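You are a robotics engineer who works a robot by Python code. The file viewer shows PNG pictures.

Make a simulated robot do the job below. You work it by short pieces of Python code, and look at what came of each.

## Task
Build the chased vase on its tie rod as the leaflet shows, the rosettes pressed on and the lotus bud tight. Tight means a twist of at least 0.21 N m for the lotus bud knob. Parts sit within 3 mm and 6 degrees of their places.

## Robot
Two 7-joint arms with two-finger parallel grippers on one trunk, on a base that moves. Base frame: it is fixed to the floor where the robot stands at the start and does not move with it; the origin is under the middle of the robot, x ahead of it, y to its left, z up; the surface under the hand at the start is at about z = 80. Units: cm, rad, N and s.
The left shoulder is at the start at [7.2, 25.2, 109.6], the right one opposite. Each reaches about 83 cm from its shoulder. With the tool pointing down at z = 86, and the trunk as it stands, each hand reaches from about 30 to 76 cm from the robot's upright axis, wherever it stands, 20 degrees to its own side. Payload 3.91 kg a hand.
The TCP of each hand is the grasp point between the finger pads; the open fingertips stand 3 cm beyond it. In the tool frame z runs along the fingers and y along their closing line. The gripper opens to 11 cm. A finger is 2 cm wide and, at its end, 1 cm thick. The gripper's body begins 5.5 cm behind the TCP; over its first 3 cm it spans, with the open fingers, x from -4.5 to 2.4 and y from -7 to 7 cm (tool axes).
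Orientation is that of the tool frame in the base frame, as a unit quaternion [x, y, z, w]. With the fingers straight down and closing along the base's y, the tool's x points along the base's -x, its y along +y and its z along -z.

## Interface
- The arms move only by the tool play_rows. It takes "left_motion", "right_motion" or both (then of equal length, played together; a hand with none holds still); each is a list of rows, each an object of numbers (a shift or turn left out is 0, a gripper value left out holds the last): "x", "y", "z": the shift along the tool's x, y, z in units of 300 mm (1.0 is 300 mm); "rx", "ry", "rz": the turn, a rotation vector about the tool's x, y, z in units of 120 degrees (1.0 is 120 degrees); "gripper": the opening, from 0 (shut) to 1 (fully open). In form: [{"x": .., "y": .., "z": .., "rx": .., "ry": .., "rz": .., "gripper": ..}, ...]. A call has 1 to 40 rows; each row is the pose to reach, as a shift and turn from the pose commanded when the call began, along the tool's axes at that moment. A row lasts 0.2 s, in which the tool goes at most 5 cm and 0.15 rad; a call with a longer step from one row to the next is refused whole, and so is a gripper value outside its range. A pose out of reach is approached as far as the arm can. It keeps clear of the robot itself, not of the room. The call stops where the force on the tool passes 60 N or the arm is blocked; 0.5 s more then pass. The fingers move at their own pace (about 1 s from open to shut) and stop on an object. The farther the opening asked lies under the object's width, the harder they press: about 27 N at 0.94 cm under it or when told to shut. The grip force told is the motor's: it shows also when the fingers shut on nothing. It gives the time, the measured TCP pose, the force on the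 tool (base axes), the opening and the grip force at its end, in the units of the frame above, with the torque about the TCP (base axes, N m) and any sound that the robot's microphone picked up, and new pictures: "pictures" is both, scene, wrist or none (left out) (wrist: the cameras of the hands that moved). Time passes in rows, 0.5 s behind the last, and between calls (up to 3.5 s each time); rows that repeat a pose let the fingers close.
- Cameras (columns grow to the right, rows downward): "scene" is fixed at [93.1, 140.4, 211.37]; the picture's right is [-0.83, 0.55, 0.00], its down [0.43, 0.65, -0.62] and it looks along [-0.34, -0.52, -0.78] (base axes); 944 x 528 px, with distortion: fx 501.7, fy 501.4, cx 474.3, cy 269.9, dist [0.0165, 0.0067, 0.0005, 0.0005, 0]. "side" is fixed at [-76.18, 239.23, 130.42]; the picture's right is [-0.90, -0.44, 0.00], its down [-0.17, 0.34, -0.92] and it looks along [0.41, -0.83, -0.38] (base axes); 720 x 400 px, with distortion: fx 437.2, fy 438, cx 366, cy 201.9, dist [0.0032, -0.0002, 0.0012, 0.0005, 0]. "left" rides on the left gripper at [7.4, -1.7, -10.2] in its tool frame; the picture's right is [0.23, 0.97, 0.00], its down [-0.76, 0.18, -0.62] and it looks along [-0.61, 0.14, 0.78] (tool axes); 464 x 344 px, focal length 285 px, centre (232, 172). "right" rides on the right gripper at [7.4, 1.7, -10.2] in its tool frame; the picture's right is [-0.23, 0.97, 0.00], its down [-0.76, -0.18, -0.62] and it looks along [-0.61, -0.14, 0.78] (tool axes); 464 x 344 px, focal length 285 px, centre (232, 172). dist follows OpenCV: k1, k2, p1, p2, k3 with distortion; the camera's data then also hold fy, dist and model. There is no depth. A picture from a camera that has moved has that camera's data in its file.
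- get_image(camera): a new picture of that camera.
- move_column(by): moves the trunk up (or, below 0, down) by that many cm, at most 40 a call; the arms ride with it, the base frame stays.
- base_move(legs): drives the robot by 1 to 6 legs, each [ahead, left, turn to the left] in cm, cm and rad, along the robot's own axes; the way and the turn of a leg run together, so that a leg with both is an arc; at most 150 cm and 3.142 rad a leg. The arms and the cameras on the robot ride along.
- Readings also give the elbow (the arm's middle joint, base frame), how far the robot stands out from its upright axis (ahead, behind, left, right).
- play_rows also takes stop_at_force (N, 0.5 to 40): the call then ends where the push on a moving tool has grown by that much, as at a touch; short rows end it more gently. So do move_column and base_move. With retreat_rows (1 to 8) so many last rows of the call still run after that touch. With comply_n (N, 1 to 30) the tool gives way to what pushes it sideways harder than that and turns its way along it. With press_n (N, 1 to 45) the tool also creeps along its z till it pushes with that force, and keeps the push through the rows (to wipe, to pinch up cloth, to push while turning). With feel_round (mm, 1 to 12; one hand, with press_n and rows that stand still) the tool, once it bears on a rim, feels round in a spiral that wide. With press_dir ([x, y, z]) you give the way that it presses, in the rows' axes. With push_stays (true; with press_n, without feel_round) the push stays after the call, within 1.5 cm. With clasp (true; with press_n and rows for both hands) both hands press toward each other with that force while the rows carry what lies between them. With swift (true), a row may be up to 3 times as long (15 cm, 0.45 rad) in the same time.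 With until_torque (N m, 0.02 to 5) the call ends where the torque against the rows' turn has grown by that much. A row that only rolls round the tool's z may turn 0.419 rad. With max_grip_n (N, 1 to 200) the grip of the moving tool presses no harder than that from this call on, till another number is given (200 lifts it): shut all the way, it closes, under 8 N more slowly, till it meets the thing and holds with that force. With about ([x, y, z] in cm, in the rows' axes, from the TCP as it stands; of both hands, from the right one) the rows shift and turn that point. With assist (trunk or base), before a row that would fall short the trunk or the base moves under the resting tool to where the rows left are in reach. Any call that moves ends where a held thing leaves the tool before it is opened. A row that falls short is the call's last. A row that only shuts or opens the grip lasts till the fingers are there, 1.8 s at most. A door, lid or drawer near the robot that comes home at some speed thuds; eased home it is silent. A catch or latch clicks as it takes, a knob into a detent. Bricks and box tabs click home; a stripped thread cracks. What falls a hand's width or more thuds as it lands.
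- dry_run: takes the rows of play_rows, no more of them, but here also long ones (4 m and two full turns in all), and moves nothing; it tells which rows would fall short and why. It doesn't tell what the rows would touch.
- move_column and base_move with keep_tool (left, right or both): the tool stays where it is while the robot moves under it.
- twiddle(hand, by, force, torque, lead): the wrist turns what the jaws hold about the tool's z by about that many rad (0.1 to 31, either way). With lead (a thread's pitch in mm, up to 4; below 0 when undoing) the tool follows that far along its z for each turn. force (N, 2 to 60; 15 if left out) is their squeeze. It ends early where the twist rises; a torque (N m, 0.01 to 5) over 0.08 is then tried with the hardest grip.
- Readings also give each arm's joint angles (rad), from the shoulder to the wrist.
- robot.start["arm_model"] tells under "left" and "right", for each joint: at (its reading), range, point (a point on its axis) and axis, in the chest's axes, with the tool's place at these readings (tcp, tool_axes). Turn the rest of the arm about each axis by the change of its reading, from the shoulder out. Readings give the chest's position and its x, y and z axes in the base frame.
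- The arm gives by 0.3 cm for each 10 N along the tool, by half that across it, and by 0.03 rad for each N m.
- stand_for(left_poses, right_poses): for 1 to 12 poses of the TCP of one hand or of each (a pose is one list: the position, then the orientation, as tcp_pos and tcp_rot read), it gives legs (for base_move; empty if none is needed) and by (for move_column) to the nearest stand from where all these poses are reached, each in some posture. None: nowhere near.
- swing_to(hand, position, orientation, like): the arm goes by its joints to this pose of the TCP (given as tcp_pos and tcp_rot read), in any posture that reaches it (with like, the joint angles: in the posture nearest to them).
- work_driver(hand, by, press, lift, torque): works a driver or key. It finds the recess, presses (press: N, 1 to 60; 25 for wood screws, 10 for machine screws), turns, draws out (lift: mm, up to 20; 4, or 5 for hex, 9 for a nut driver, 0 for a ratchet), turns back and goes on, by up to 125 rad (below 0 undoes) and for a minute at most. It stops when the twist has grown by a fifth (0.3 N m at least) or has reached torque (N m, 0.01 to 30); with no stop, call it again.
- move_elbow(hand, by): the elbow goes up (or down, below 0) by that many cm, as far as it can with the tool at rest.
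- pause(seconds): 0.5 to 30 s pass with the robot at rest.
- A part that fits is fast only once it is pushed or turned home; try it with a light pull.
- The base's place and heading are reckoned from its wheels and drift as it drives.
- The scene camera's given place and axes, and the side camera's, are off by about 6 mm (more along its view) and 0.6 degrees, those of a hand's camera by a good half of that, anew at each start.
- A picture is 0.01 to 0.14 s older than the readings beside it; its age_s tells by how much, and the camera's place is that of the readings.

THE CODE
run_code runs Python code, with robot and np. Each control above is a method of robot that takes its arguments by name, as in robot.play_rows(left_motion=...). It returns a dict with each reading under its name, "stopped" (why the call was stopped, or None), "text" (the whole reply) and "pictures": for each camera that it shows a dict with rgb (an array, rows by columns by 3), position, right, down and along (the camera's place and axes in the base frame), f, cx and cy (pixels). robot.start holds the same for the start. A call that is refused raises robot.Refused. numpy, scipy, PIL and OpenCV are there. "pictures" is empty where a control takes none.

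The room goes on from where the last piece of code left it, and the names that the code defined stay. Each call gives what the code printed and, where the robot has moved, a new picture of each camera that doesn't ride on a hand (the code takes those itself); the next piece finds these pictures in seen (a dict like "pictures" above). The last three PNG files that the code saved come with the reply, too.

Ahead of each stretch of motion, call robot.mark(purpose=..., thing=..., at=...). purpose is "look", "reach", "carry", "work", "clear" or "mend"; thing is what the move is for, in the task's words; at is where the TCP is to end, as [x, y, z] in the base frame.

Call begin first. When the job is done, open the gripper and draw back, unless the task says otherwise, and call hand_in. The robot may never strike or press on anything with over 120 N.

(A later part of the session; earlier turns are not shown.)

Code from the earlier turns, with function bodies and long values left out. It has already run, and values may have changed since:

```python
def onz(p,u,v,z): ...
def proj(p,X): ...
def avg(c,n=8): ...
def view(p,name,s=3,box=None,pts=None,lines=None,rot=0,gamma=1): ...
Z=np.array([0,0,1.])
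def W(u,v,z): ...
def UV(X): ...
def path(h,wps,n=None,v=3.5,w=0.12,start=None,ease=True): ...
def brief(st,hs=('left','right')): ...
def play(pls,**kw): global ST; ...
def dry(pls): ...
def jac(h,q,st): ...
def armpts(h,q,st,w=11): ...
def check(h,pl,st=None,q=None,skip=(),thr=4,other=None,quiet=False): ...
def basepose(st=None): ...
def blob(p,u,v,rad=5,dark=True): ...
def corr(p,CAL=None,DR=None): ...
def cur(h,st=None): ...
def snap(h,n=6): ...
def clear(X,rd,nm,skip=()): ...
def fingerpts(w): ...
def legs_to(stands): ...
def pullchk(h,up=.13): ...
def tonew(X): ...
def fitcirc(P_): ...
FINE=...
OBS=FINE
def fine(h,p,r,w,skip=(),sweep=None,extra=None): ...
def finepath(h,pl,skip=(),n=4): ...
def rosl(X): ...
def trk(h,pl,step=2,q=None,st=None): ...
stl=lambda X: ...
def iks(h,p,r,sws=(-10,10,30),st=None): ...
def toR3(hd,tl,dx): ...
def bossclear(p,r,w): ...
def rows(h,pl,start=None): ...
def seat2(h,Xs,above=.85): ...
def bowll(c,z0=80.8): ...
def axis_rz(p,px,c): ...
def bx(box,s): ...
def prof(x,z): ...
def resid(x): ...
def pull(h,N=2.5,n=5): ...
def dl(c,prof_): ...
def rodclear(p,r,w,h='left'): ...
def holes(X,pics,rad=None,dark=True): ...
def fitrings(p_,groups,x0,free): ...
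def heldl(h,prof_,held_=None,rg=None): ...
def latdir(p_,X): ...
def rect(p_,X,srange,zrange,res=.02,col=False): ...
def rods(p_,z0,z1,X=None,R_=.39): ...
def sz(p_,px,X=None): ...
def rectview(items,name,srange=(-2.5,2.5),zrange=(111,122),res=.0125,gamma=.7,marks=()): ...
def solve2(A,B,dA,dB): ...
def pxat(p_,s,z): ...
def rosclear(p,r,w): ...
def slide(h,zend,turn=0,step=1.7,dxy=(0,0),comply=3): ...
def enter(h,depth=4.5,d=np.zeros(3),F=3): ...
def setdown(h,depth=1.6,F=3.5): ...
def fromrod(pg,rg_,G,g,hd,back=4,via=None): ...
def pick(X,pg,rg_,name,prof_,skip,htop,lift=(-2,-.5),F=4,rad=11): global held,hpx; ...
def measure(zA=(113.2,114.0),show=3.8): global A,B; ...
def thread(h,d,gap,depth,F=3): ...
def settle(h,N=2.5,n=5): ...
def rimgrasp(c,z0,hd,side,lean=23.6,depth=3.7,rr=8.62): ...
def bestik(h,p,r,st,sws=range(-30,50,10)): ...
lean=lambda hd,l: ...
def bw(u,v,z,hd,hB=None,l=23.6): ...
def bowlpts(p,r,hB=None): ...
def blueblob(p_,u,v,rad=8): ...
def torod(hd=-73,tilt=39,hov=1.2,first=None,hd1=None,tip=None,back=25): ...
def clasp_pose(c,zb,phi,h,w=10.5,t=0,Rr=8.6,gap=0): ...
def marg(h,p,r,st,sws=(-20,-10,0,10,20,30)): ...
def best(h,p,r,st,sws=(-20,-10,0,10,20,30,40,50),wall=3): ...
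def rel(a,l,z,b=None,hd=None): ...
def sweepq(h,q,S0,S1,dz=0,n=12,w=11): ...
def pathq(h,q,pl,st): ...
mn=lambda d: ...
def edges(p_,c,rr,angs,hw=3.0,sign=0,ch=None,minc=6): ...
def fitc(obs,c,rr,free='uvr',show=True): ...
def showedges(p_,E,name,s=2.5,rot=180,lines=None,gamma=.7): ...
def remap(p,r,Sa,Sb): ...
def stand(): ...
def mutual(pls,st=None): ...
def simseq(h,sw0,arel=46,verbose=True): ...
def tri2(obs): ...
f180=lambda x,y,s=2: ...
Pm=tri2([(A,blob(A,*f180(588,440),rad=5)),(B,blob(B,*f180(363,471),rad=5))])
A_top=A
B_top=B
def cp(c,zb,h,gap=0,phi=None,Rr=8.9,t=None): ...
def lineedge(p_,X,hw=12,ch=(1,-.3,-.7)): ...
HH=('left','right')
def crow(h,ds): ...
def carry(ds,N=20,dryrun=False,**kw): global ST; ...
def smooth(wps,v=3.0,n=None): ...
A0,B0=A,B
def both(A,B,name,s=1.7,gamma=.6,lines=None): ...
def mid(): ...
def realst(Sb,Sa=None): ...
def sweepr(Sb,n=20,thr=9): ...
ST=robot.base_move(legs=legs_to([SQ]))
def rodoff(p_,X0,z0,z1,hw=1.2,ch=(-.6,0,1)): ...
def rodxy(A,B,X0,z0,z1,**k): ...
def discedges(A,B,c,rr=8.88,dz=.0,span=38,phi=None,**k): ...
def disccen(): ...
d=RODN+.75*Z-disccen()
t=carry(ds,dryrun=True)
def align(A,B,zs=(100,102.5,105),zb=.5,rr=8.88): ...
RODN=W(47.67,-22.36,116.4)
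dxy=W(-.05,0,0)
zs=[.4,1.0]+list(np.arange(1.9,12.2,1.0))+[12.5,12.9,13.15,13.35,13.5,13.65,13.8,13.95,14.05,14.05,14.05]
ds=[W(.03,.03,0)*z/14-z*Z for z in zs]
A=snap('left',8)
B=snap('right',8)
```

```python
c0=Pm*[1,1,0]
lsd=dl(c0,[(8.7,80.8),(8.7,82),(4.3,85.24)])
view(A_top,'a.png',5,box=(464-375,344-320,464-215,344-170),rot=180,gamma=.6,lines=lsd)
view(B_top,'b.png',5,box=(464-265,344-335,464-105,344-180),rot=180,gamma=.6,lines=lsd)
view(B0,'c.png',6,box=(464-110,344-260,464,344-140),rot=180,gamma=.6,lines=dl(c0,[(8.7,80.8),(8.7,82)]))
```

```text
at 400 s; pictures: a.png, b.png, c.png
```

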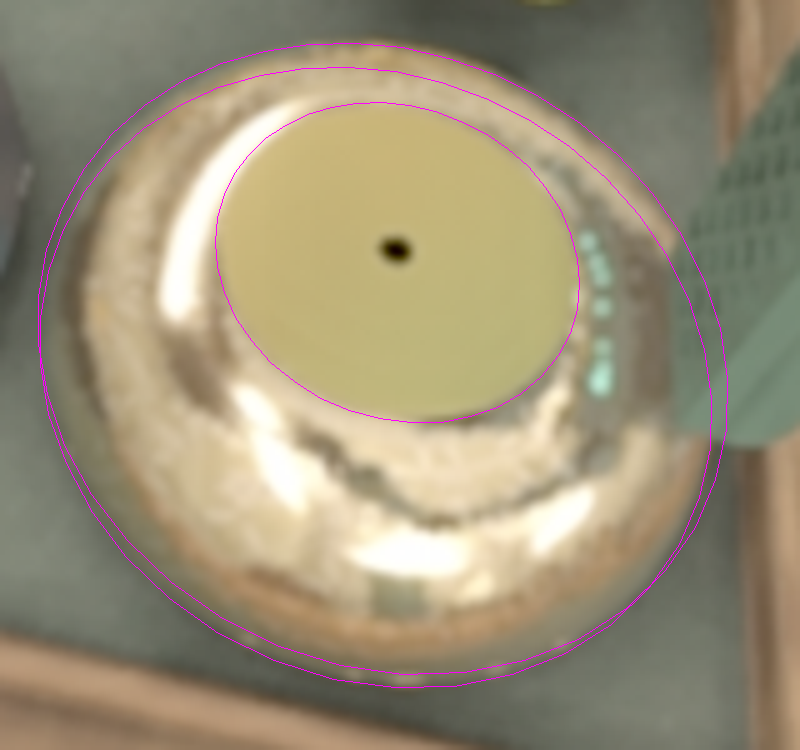

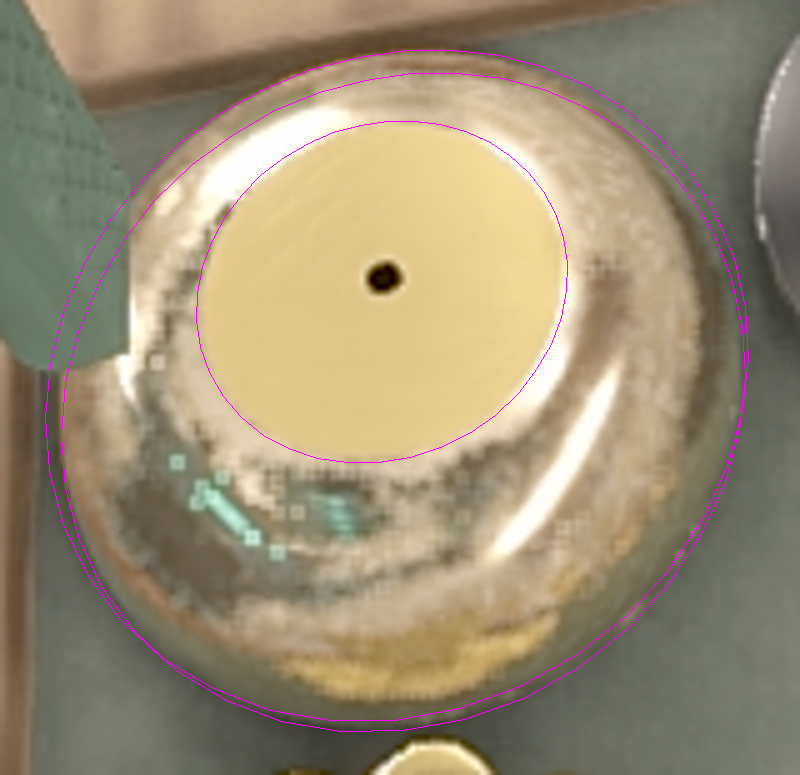

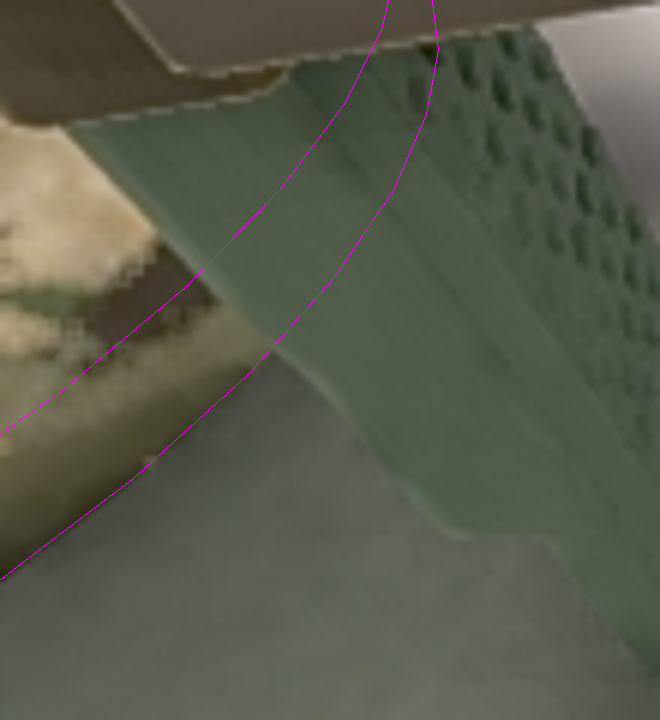

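```python
OBS['stack']=(47.67,-22.36,8.9,101.1);ROD=W(47.67,-22.36,0)
for k in ('bigblk',):OBS.pop(k,None);FINE.pop(k,None)
OBS['slat1']=(62.5,42,5.5,81.9);OBS['slat2']=(69.5,42,5.5,81.9)
CM=(47.6,42.1);SQ=stand();phiQ=np.degrees(np.arctan2(*UV(cur('left')[0]-cur('right')[0])[1::-1]));print(SQ,phiQ)
def plan(SD,arel,zb,lrel=2):
    print('==',SD,arel,zb)
    for h in HH:
        c0=UV(RODN)[:2];cR=UV(rel(arel,lrel,0,SQ[:2],SQ[2]))[:2]
        wp=[cp(c0,100.0,h,1.0,phiQ)+(1,),cp(c0,102.5,h,1.3,phiQ)+(1,),cp(cR,zb,h,1.3,phiQ)+(1,)]
        pl=path(h,wp);q,c,m,e=pathq(h,ST[h+'_joint angles'],pl,ST);c.pop('stack');c.pop('rod');res={}
        for s in np.linspace(0,1,17):
            for k,x in clear(*armpts(h,q,realst(np.array(SQ)+s*(np.array(SD)-SQ)),11)).items():
                if k not in res or x[0]<res[k][0]:res[k]=x
        st=realst(SD);a=remap(*wp[-1][:2],SQ,SD);b=cp(CM,80.9,h,.3,89.3,8.66)
        q2,c2,m2,e2=pathq(h,q,path(h,[b+(1,)],start=a),st)
        print(h,q.round(2),round(m,2),mn(c),'| sweep',{k:x for k,x in res.items() if x[0]<7},'| pick',q2.round(2),round(m2,2),round(e2,2),c2['rod'],c2['stack'],UV(jac(h,q2,st)[3][3]).round())
plan((4.5,22,15),46,106);plan((4.5,22,15),48,112);plan((4.05,13,22),52,119.5);plan((4.5,19,18),50,119.5)
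```

```text
(np.float64(4.068924025582945), np.float64(12.92198348838265), -40.69217331005169) 36.17215696169951
== (4.5, 22, 15) 46 106
left [ 1.34  0.44 -0.98  1.56  1.37 -1.84 -0.8 ] 0.17 ('shelf', (10.4, 'wrist')) | sweep {} | pick [ 1.01  0.46 -1.11  1.26  1.16 -1.4  -1.19] 0.27 0.01 (64.9, 'motor') (58.1, 'motor') [ 19.  65. 107.]
right [ 1.4   0.47 -1.12  1.79  1.38 -1.71 -0.12] 0.3 ('wall', (3.2, 'elbow')) | sweep {'rod': (5.0, 'finger'), 'wall': (3.2, 'elbow')} | pick [ 1.08  0.23 -1.37  1.36  1.01 -1.28 -0.21] 0.4 0.01 (9.1, 'elbow') (7.8, 'elbow') [ 39.   0. 107.]
== (4.5, 22, 15) 48 112
left [ 1.47  0.38 -0.94  1.43  1.42 -1.92 -0.83] 0.09 ('shelf', (10.2, 'wrist')) | sweep {} | pick [ 1.01  0.46 -1.11  1.26  1.15 -1.4  -1.19] 0.18 0.01 (65.5, 'motor') (59.2, 'motor') [ 19.  65. 107.]
right [ 1.51  0.42 -1.07  1.68  1.46 -1.79 -0.15] 0.21 ('wall', (3.4, 'elbow')) | sweep {'rod': (3.0, 'finger'), 'wall': (3.4, 'elbow')} | pick [ 1.08  0.23 -1.38  1.36  1.01 -1.28 -0.2 ] 0.31 0.01 (10.8, 'elbow') (8.5, 'elbow') [ 39.   0. 107.]
== (4.05, 13, 22) 52 119.5
left [ 1.67  0.26 -0.94  1.1   1.43 -1.99 -0.97] 0.02 ('shelf', (9.9, 'wrist')) | sweep {'shelf': (5.7, 'rail')} | pick [ 1.13  0.33 -1.11  0.88  1.21 -1.39 -1.53] 0.1 0.02 (64.2, 'motor') (58.5, 'motor') [ 18.  55. 109.]
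right [ 1.68  0.32 -1.04  1.4   1.51 -1.88 -0.27] 0.13 ('wall', (4.6, 'fore')) | sweep {'rod': (4.7, 'finger'), 'wall': (5.0, 'elbow')} | pick [ 1.12  0.09 -1.37  1.14  1.02 -1.24 -0.16] 0.23 0.02 (9.9, 'elbow') (8.3, 'elbow') [ 40.   0. 108.]
== (4.5, 19, 18) 50 119.5
left [ 1.66  0.31 -0.96  1.22  1.48 -1.99 -0.89] 0.02 ('shelf', (9.9, 'wrist')) | sweep {} | pick [ 1.06  0.43 -1.15  1.15  1.2  -1.38 -1.29] 0.1 0.02 (66.2, 'motor') (59.6, 'motor') [ 18.  62. 108.]
right [ 1.66  0.35 -1.03  1.5   1.53 -1.89 -0.21] 0.12 ('wall', (4.4, 'elbow')) | sweep {'rod': (4.9, 'finger'), 'wall': (4.4, 'elbow')} | pick [ 1.09  0.2  -1.38  1.32  1.01 -1.27 -0.17] 0.21 0.02 (11.4, 'elbow') (8.3, 'elbow') [ 40.   0. 107.]
at 400 s; pictures: none, as the robot has not moved
```

```python
c0=UV(RODN)[:2];cR=UV(rel(45,5,0,SQ[:2],SQ[2]))[:2];cR1=UV(rel(52,2.6,0,SQ[:2],SQ[2]))[:2]
tg={h:[cp(c0,99.75,h,.9,phiQ)+(1,),cp(c0,102.3,h,1.3,phiQ)+(1,),cp(cR1,104.3,h,1.3,phiQ)+(1,),cp(cR,105,h,1.3,phiQ)+(1,)] for h in HH}
n=max(len(path(h,tg[h],v=2.0)) for h in HH);pls={h:path(h,tg[h],n=n,v=2.0) for h in HH}
for h in HH:check(h,pls[h],thr=6)
t=dry(pls);print(t)
if t.startswith('every'):
    robot.mark(purpose='clear',thing='big black disc',at=tg['left'][-1][0].tolist())
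    play(pls);A=snap('left',10);B=snap('right',10)
    both(A,B,'a.png',lines=dl(RODN*[1,1,0],[(8.88,100.4),(8.88,100.95)]))
    SD=(4.4,22,15);sweepr(SD)
```

```text
left n 10 err 0.01 0.000 q [ 1.3   0.52 -0.96  1.63  1.39 -1.83 -0.82] margin 0.18 j6 dq 0.15 elb [ 52.  24. 116.] {'rod': (5.8, 'motor', 0), 'stack': (1.9, 'finger', 0)}
right n 10 err 0.03 0.000 q [ 1.39  0.4  -1.15  1.79  1.35 -1.7  -0.06] margin 0.31 j6 dq 0.10 elb [  4. -34. 117.] {'rod': (5.7, 'motor', 0), 'wall': (4.3, 'elbow', 6), 'stack': (1.8, 'finger', 0)}
every row is in reach
t 402.8 stopped: None
left pos [ 47.45 -15.14 108.06] uv [ 49.35  -6.76 108.06] F [-0.1, 0.0, -0.1] M [-0.02, -0.05, -0.01] w 10.95 g 0.0 elbow uv [ 52.2   24.51 117.15] q [1.34, 0.545, -1.019, 1.632, 1.428, -1.787, -0.81]
right pos [ 29.8  -23.83 108.14] uv [ 33.45 -18.35 108.14] F [0.6, -0.3, 0.7] M [0.02, 0.0, 0.0] w 10.97 g 0.0 elbow uv [  4.19 -34.17 116.87] q [1.377, 0.401, -1.134, 1.792, 1.34, -1.705, -0.058]
  > left joints allow a turn about the tool's z of: [2.094, -3.84]
  > right joints allow a turn about the tool's z of: [3.142, -2.967]
left {'stack': (6.5, 'finger')}
right {'rod': (6.3, 'finger'), 'wall': (4.4, 'elbow'), 'stack': (6.1, 'finger')}
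at 403 s; pictures: scene, side, a.png
```

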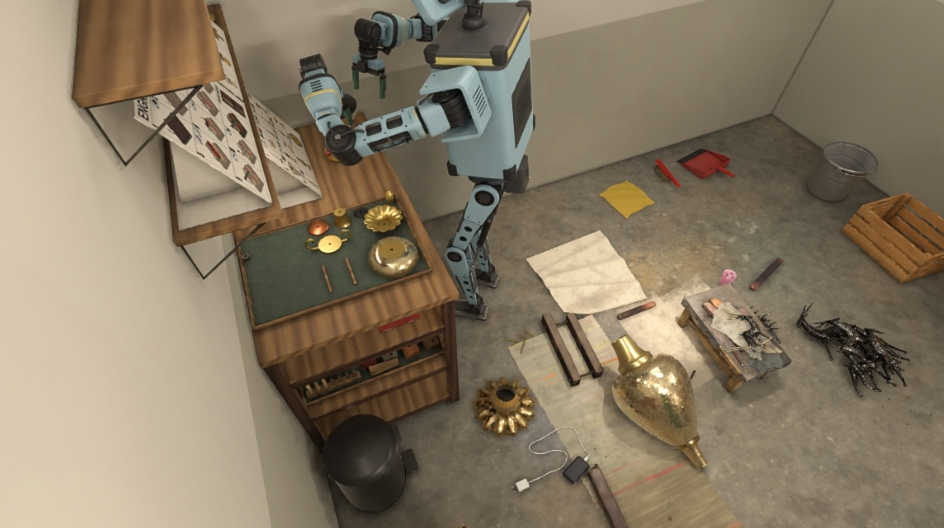

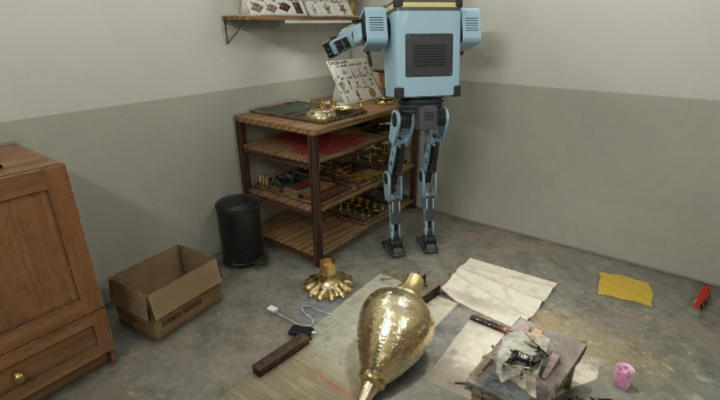

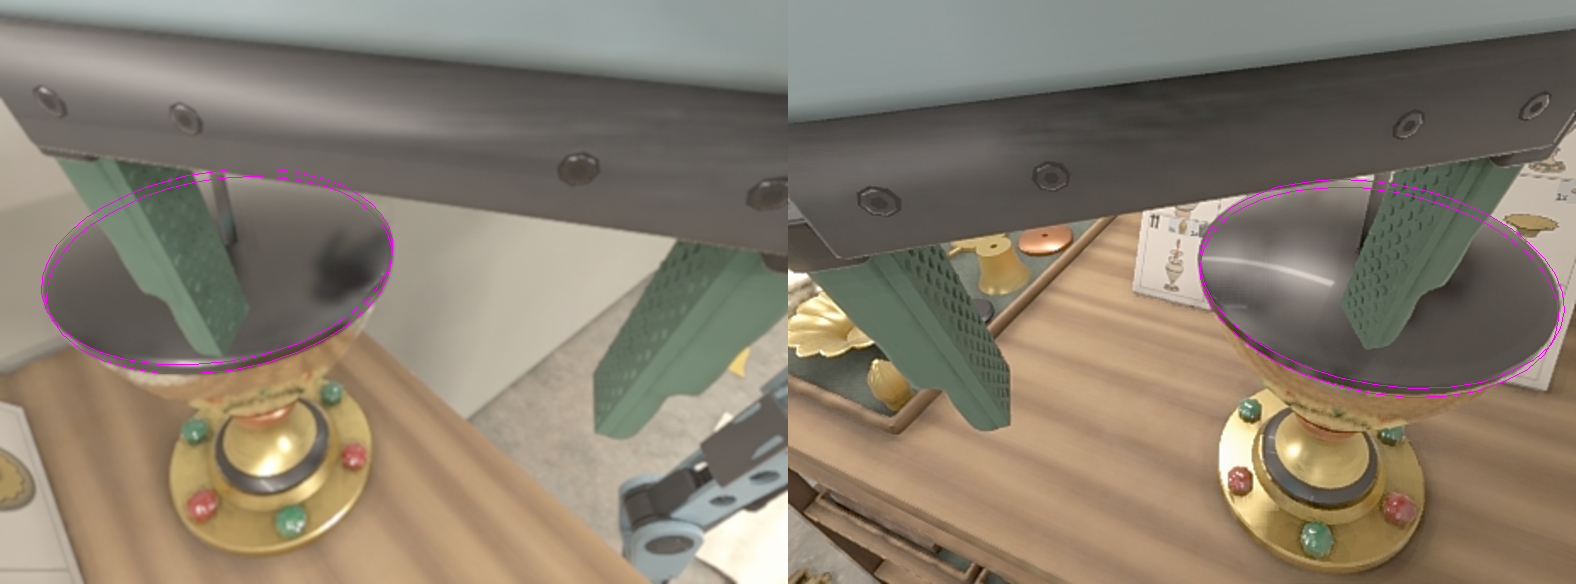

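```python
A_disc,B_disc=A,B
robot.mark(purpose='reach',thing='brass shoulder dome',at=cp(CM,80.9,'left',.3,89.3,8.66)[0].tolist())
ST=robot.base_move(legs=legs_to([SD]));brief(ST,list(HH));SD=stand();print(SD)
A=snap('left',10);B=snap('right',10)
X=W(*CM,85.24)
both(A,B,'a.png',lines=dl(X*[1,1,0],[(8.68,80.8),(4.3,85.24),(.44,85.24)]))
```

```text
t 405.9 stopped: None
left pos [ 53.83  40.04 107.95] uv [ 46.14  48.7  107.95] F [0.0, 1.3, -0.5] M [-0.01, 0.02, -0.04] w 10.95 g 0.1 elbow uv [ 21.58  68.3  116.86] q [1.34, 0.546, -1.019, 1.63, 1.428, -1.787, -0.812]
right pos [ 51.19  20.49 108.11] uv [ 46.9   28.99 108.11] F [0.4, -0.7, -0.7] M [0.01, 0.01, 0.0] w 10.97 g 0.0 elbow uv [ 43.36  -3.94 116.95] q [1.377, 0.401, -1.134, 1.792, 1.34, -1.705, -0.058]
(np.float64(4.3696644214784275), np.float64(22.19172216939608), 15.34309905374282)
at 406 s; pictures: scene, side, a.png
```

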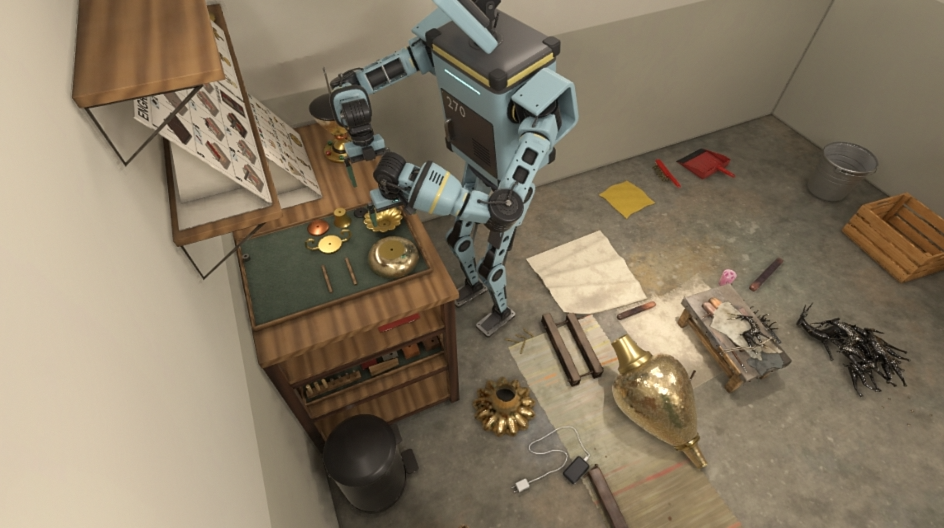

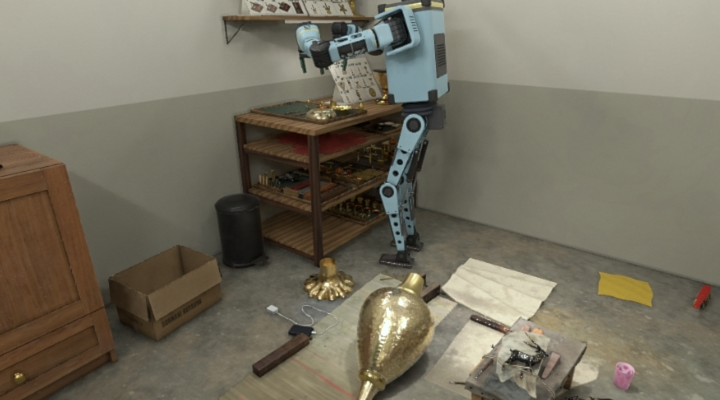

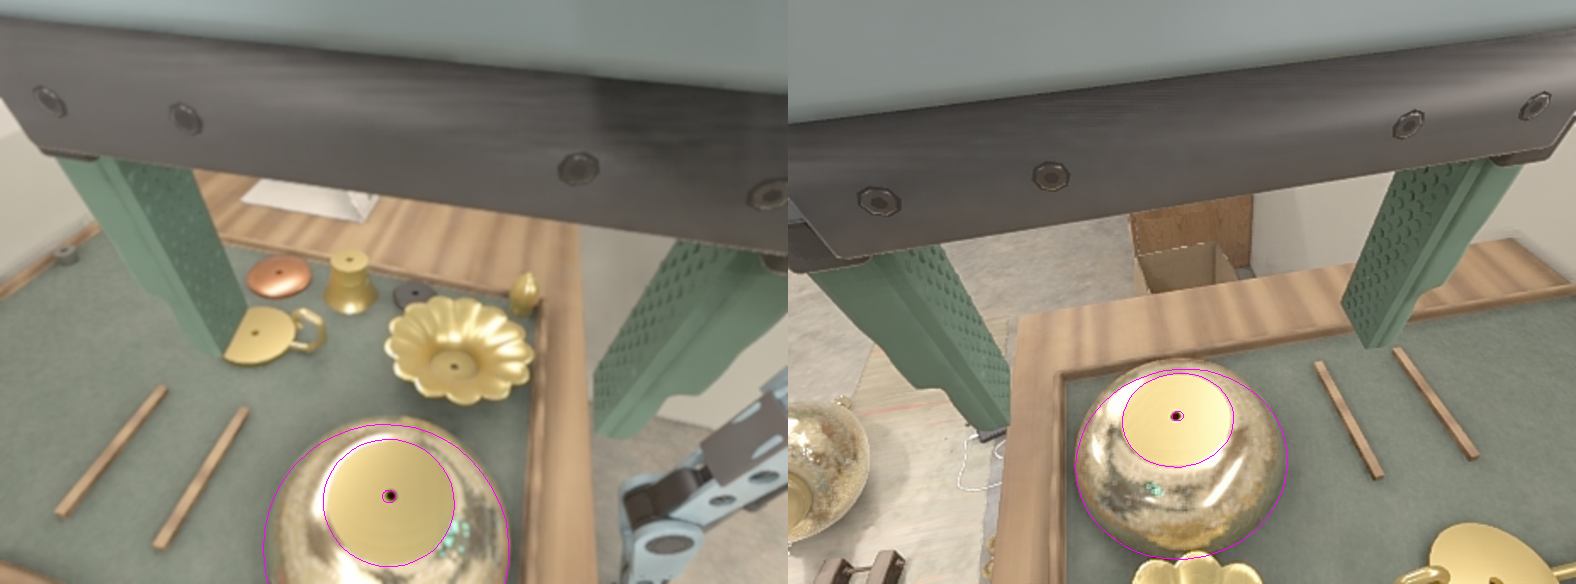

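```python
Pm=tri2([(p_,blob(p_,*proj(p_,X)[0],rad=6)) for p_ in (A,B)]);CM=tuple(UV(Pm)[:2]);A_top2,B_top2=A,B
tg={h:[cp(CM,89,h,.9,89.5,8.66)+(1,),cp(CM,83.2,h,.45,89.5,8.66)+(1,)] for h in HH}
n=max(len(path(h,tg[h],v=3.2)) for h in HH);pls={h:path(h,tg[h],n=n) for h in HH}
for h in HH:check(h,pls[h],thr=4,skip=('slat1',));finepath(h,pls[h],skip=('slat1',))
t=dry({h:pls[h]+[cp(CM,80.9,h,.4,89.5,8.66)+(1,)] for h in HH});print(t)
if t.startswith('every'):
    play(pls);A=snap('left',10);B=snap('right',10)
    for h in HH:print(h,UV(cur(h)[0]-tg[h][-1][0]),np.degrees((cur(h)[1]*tg[h][-1][1].inv()).as_rotvec()).round(2))
    ls=dl(W(*CM,0),[(8.68,80.8),(4.3,85.24),(.44,85.24)])
    view(A,'a.png',2.5,rot=180,gamma=.6,lines=ls);view(B,'b.png',2.5,rot=180,gamma=.6,lines=ls)
```

```text
tri [47.45 42.07 85.35] [[-0.4, -0.1], [-0.3, 0.1]] [[47.49, 42.07], [47.41, 42.06]]
left n 9 err 0.01 0.000 q [ 1.06  0.49 -1.16  1.32  1.21 -1.41 -1.14] margin 0.24 j6 dq 0.06 elb [ 19.  66. 109.] {'table': (3.8, 'finger', 8), 'dome': (1.4, 'finger', 8)}
[('dome', (1.34, 8)), ('trayrim', (1.41, 8)), ('slat2', (11.76, 8)), ('dish', (16.73, 8))]
right n 9 err 0.01 0.000 q [ 1.1   0.26 -1.35  1.44  1.02 -1.33 -0.18] margin 0.32 j6 dq 0.06 elb [ 39.  -0. 108.] {'table': (3.8, 'finger', 8), 'dish': (1.6, 'finger', 8), 'dome': (1.8, 'finger', 8)}
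[('dish', (0.96, 8)), ('dome', (1.69, 8)), ('trayrim', (3.3, 8)), ('h1', (5.62, 8))]
every row is in reach
t 408.1 stopped: None
left pos [55.53 41.9  86.38] uv [47.5  50.82 86.38] F [0.3, 0.2, 0.3] M [0.0, 0.02, 0.0] w 10.95 g 0.0 elbow uv [ 18.85  66.04 108.51] q [1.058, 0.485, -1.136, 1.316, 1.197, -1.426, -1.147]
right pos [52.37 24.62 86.32] uv [47.36 33.26 86.32] F [0.3, 1.0, -0.6] M [-0.02, 0.01, 0.03] w 10.97 g 0.0 elbow uv [ 39.02  -0.15 107.46] q [1.087, 0.257, -1.332, 1.436, 1.012, -1.34, -0.185]
  > left joints allow a turn about the tool's z of: [1.92, -4.887]
  > right joints allow a turn about the tool's z of: [3.665, -2.967]
left [0.02 0.08 0.09] [-0.1   0.05 -0.1 ]
right [-0.01 -0.11  0.02] [ 0.01 -0.02 -0.03]
at 408 s; pictures: scene, side, a.png, b.png
```

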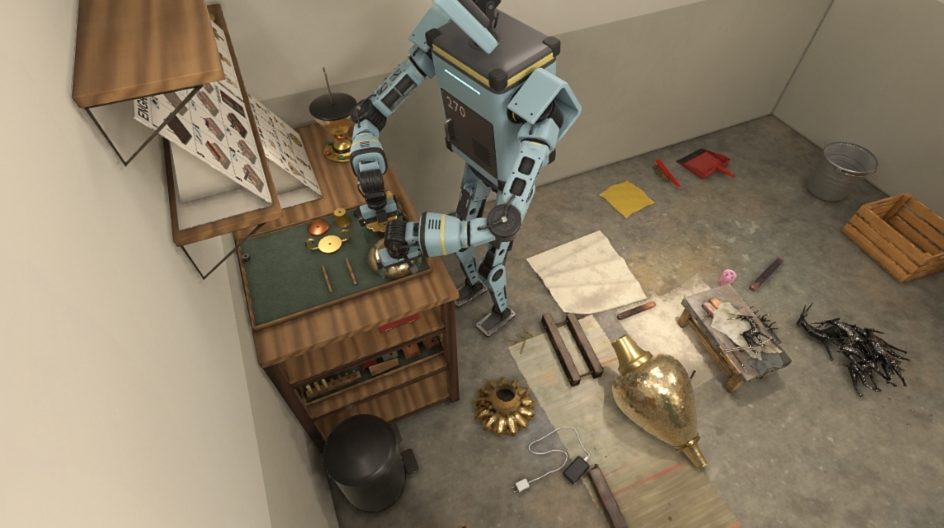

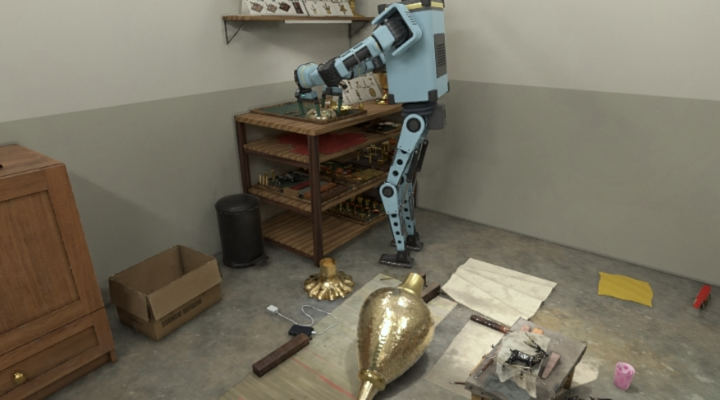

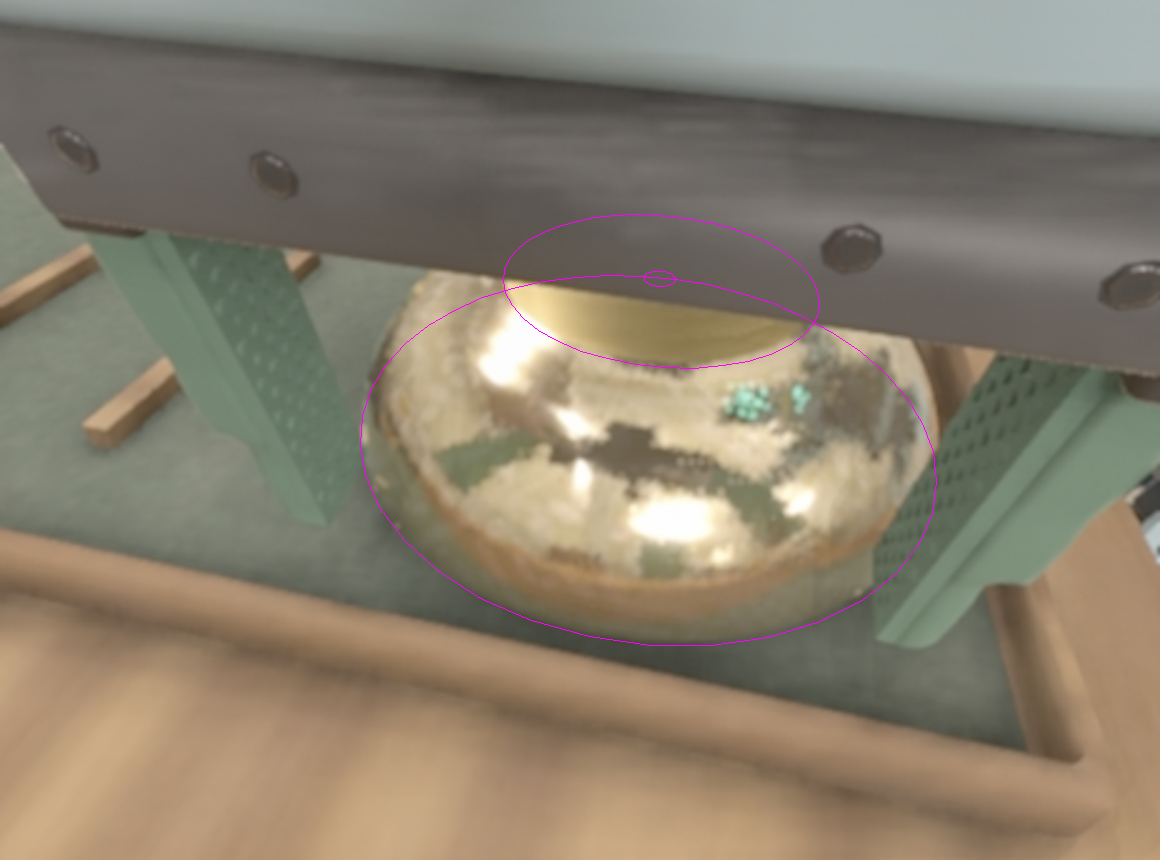

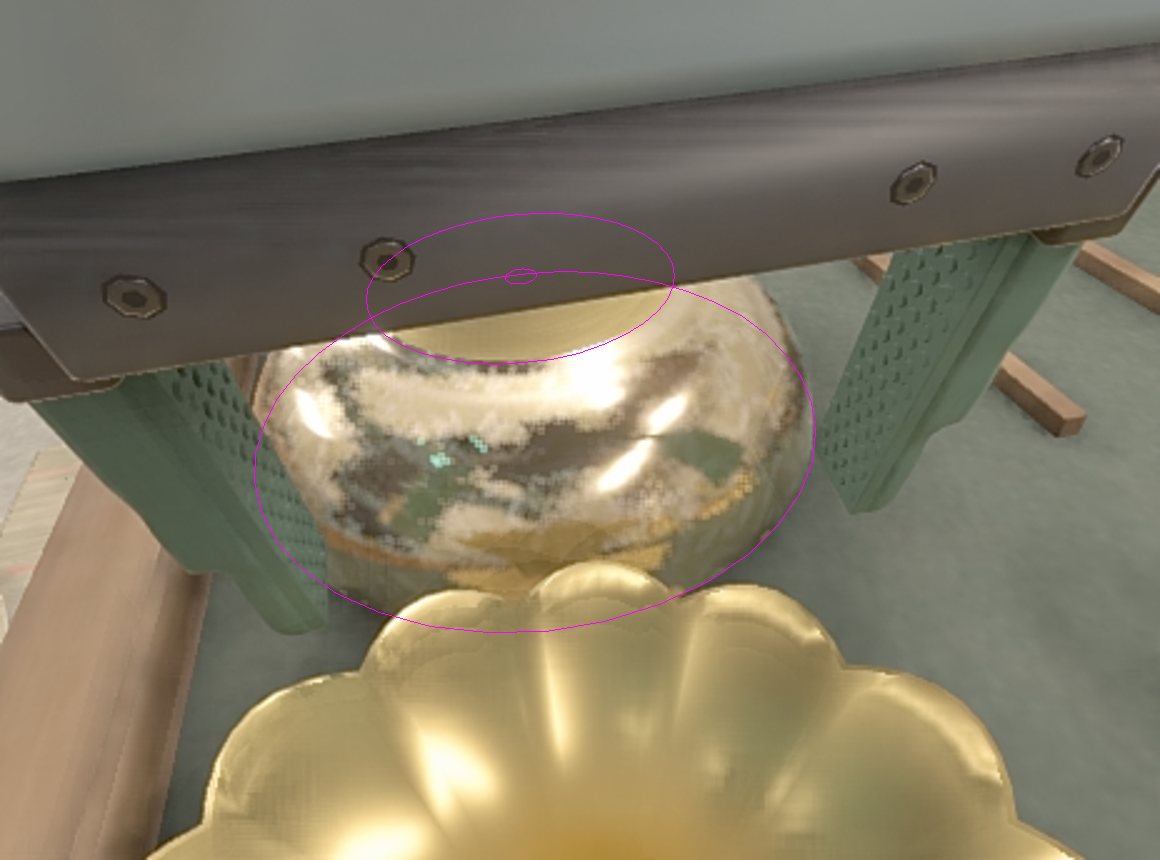

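```python
Pdi=tri2([(A_top2,blob(A_top2,464-454/1.7-.5,344-367/1.7-.5,rad=4)),(B,blob(B,*proj(B,W(45.5,25.6,81.2))[0],rad=14)) ]) if proj(B,W(45.5,25.6,81.2))[0][1]>14 else None
hd_=blob(A_top2,464-454/1.7-.5,344-367/1.7-.5,rad=4);cdi=onz(A_top2,*hd_,81.2);print(UV(cdi))
tipsB=[(595,562),(730,585),(455,590),(885,670),(320,677)]
for z in (84,84.3,84.6):print(z,[round(float(np.linalg.norm((onz(B,*f180(x,y,2.5),z)-cdi)[:2])),2) for x,y in tipsB])
view(A_top2,'a.png',7,box=(464-325,344-245,464-215,344-165),rot=180,gamma=.8,lines=dl(cdi*[1,1,0],[(6.9,84.3)]))
p,r=cp(CM,80.9,'right',.3,89.5,8.66);Xf=p+r.apply(fingerpts(10.97));k=np.abs(Xf[:,2]-84.3)<.4;print(np.linalg.norm((Xf[k]-cdi)[:,:2],axis=1).min())
for p_ in (A,B):
    E=edges(p_,Pm*[1,1,0]+85.24*Z,4.3,np.arange(-55,56,5)+(90 if p_ is A else 270),hw=3,sign=0,minc=5);fitc([(p_,E)],Pm*[1,1,0]+85.24*Z,4.3,'uv')
```

```text
[45.48 25.95 81.2 ]
84 [6.82, 6.68, 6.77, 6.48, 6.49]
84.3 [6.57, 6.45, 6.52, 6.27, 6.27]
84.6 [6.33, 6.21, 6.28, 6.06, 6.04]
7.510189944390298
{'u': 47.482, 'v': 41.865, 'z': 85.24, 'r': 4.3} n 22 med 0.80 p90 4.16
{'u': 47.587, 'v': 42.161, 'z': 85.24, 'r': 4.3} n 22 med 0.47 p90 0.74
at 408 s; pictures: a.png
```

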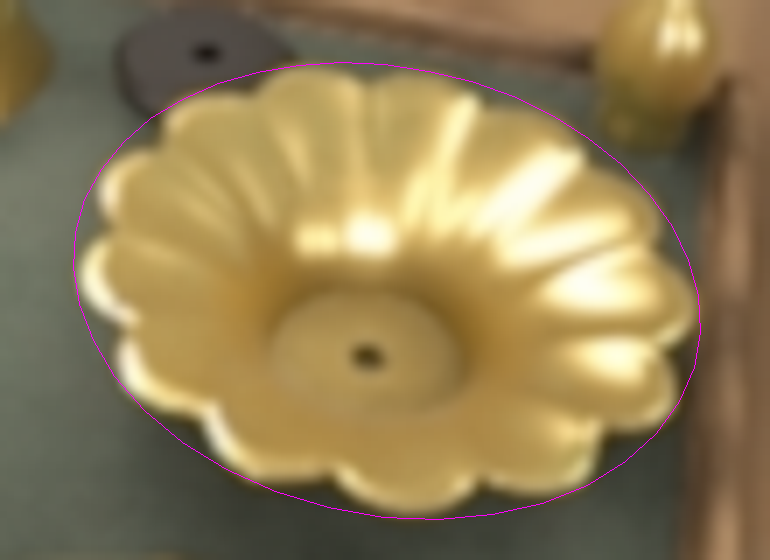

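```python
CM=(47.48,42.05)
tg={h:[cp(CM,82.2,h,.38,89.5,8.66)+(1,),cp(CM,80.92,h,.35,89.5,8.66)+(1,)] for h in HH}
play({h:path(h,tg[h],n=6) for h in HH},stop_at_force=4);A=snap('left',8);B=snap('right',8)
for h in HH:
    p,r=cur(h);print(h,[UV(p+r.apply([x,y,2.98])).round(2).tolist() for x in(-.93,.93) for y in(-5.48,5.48)])
if ST['stopped'] is None and max(abs(ST[h+'_ft_force'][2]) for h in HH)<2.5:
    PRE={h:cur(h) for h in HH};RC={h:basepose()[1].inv()*PRE[h][1] for h in HH}
    carry([np.zeros(3)]*8,N=22);A=snap('left',12);B=snap('right',12);A0,B0=A,B;G0={h:cur(h) for h in HH}
    for h in HH:
        p,r=cur(h);print(h,UV(p-PRE[h][0]),np.degrees((r*PRE[h][1].inv()).as_rotvec()).round(2),[UV(p+r.apply([x,y,2.98])).round(2).tolist() for x in(-.93,.93) for y in(-5.48,5.48)])
    print(UV(mid()))
both(A,B,'a.png',lines=dl(mid()*[1,1,0],[(8.68,80.8),(4.3,85.24)]))
```

```text
t 409.7 stopped: None
left pos [55.55 41.72 84.13] uv [47.55 50.65 84.13] F [-0.3, 0.3, 0.1] M [0.01, -0.01, 0.0] w 10.95 g 0.1 elbow uv [ 19.36  65.09 107.46] q [1.03, 0.461, -1.148, 1.26, 1.178, -1.382, -1.175]
right pos [52.51 25.   83.94] uv [47.43 33.66 83.94] F [0.0, 0.1, -0.2] M [0.01, 0.0, -0.01] w 10.97 g 0.1 elbow uv [ 38.53   0.2  106.86] q [1.07, 0.234, -1.363, 1.37, 1.004, -1.283, -0.206]
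  > left joints allow a turn about the tool's z of: [1.745, -4.887]
  > right joints allow a turn about the tool's z of: [3.665, -2.967]
left [[42.0, 49.19, 81.35], [52.96, 49.08, 81.33], [42.02, 51.01, 80.96], [52.98, 50.9, 80.94]]
right [[52.88, 35.17, 81.2], [41.92, 35.28, 81.19], [52.86, 33.35, 80.81], [41.9, 33.46, 80.8]]
t 411.5 stopped: None
left pos [55.47 41.04 84.19] uv [47.59 49.97 84.19] F [5.8, 19.1, 3.1] M [0.48, -0.11, -0.03] w 10.98 g 1.4 elbow uv [ 19.25  64.84 107.58] q [1.035, 0.447, -1.157, 1.272, 1.147, -1.395, -1.133]
right pos [52.73 25.66 84.1 ] uv [47.53 34.34 84.1 ] F [-7.1, -22.4, 8.6] M [-0.48, 0.16, 0.23] w 10.97 g 0.7 elbow uv [ 38.46   1.88 107.22] q [1.084, 0.192, -1.367, 1.318, 1.007, -1.311, -0.215]
  > left joints allow a turn about the tool's z of: [1.92, -4.712]
  > right joints allow a turn about the tool's z of: [3.665, -2.967]
net [-0.71 -3.47 11.7 ] ['left_mean force: [3.45, 13.68, 2.61]', 'right_mean force: [-5.19, -16.76, 6.33]']
left [ 0.13 -0.66  0.1 ] [ 1.57 -0.5   0.52] [[42.15, 48.56, 81.38], [53.11, 48.54, 81.4], [42.15, 50.39, 81.04], [53.11, 50.37, 81.07]]
right [0.12 0.68 0.14] [-1.77  0.43  0.08] [[52.99, 35.77, 81.28], [42.03, 35.86, 81.3], [52.98, 33.94, 80.95], [42.02, 34.03, 80.97]]
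[47.57 42.18 81.34]
at 412 s; pictures: scene, side, a.png
```

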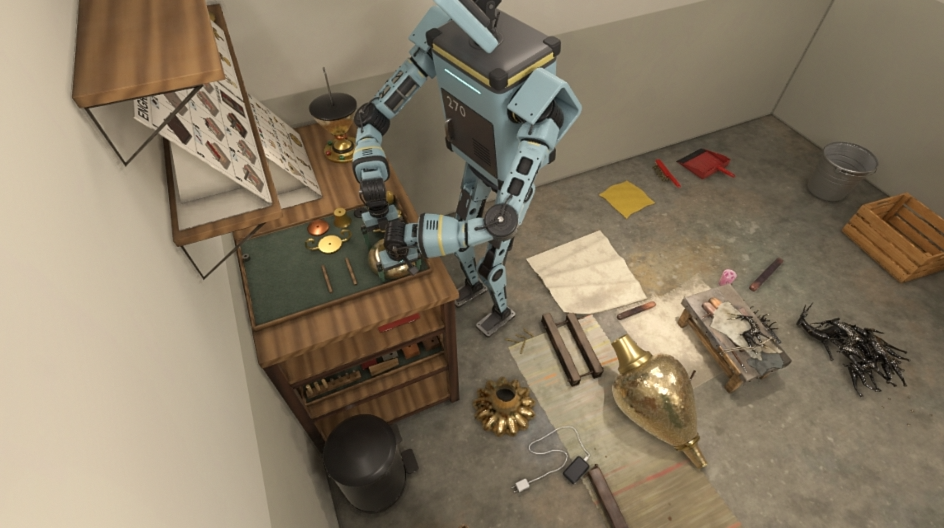

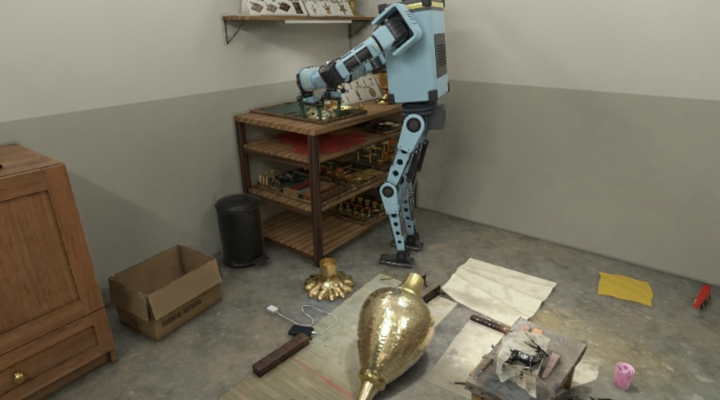

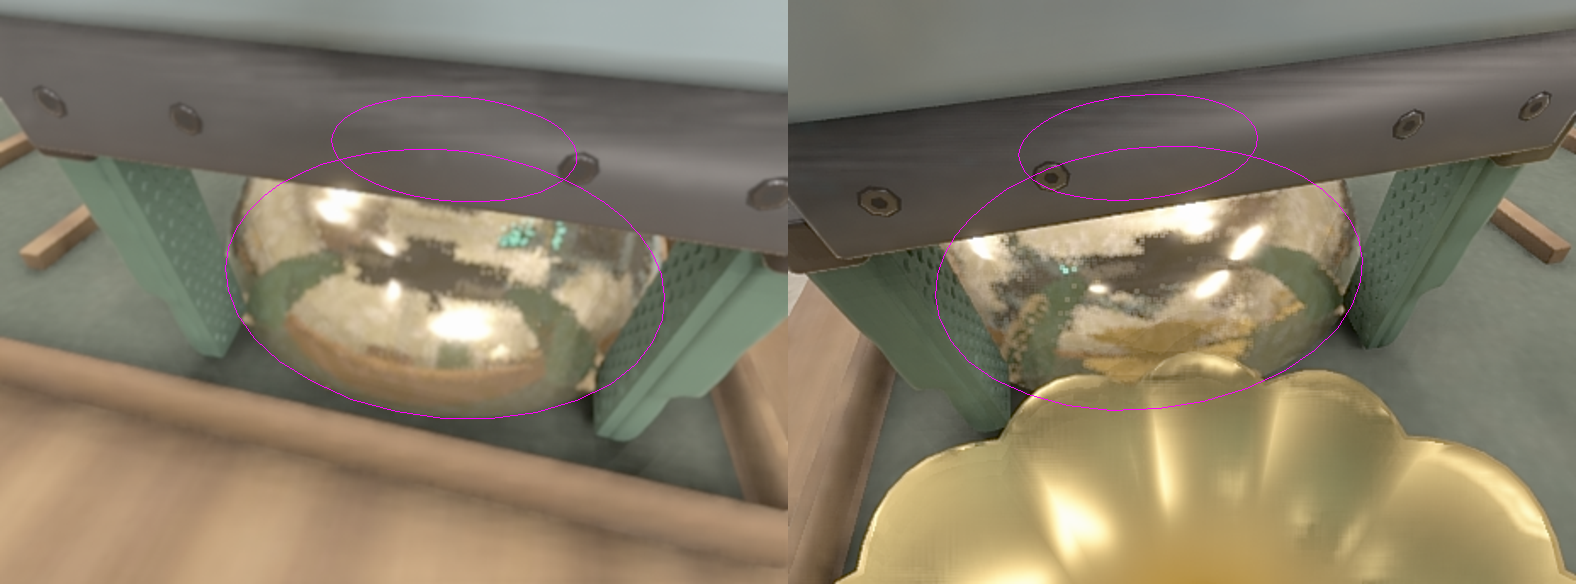

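```python
robot.mark(purpose='carry',thing='brass shoulder dome',at=(cp((47.67,-22.36),101,'left',phi=36)[0]).tolist())
carry([z*Z for z in (0,.1,.25,.45,.7,1.1,1.6,2.1,2.4,2.5,2.5,2.5)],N=24)
A=snap('left',12);B=snap('right',12)
for h in HH:
    p,r=cur(h);print(h,UV(p-G0[h][0]),np.degrees((r*G0[h][1].inv()).as_rotvec()).round(2),[UV(p+r.apply([x,y,2.98])).round(2).tolist() for x in(-.93,) for y in(-5.48,5.48)])
print(UV(mid()))
both(A,B,'a.png',lines=dl(mid(),[(8.68,-.54)]))
```

```text
t 414.3 stopped: None
left pos [55.18 39.28 86.73] uv [47.6  48.18 86.73] F [4.9, 16.3, 8.7] M [0.34, -0.05, 0.02] w 10.98 g 1.9 elbow uv [ 19.54  64.33 108.29] q [1.056, 0.443, -1.145, 1.34, 1.155, -1.445, -1.073]
right pos [52.96 27.42 86.7 ] uv [47.46 36.12 86.7 ] F [-5.4, -17.4, 8.9] M [-0.39, 0.09, 0.02] w 10.97 g 1.3 elbow uv [ 39.05   3.12 108.08] q [1.117, 0.159, -1.344, 1.319, 1.023, -1.351, -0.194]
  > left joints allow a turn about the tool's z of: [1.92, -4.712]
  > right joints allow a turn about the tool's z of: [3.665, -2.967]
net [-0.3  -1.17 17.6 ] ['left_mean force: [2.76, 13.51, 6.34]', 'right_mean force: [-3.64, -13.8, 6.75]']
left [-0.04 -1.77  2.63] [-0.51  0.   -0.07] [[42.11, 46.76, 84.02], [53.07, 46.74, 84.06]]
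right [-0.04  1.73  2.56] [ 0.7  -0.12 -0.23] [[52.96, 37.51, 83.85], [42.0, 37.64, 83.87]]
[47.53 42.16 83.95]
at 414 s; pictures: scene, side, a.png
```

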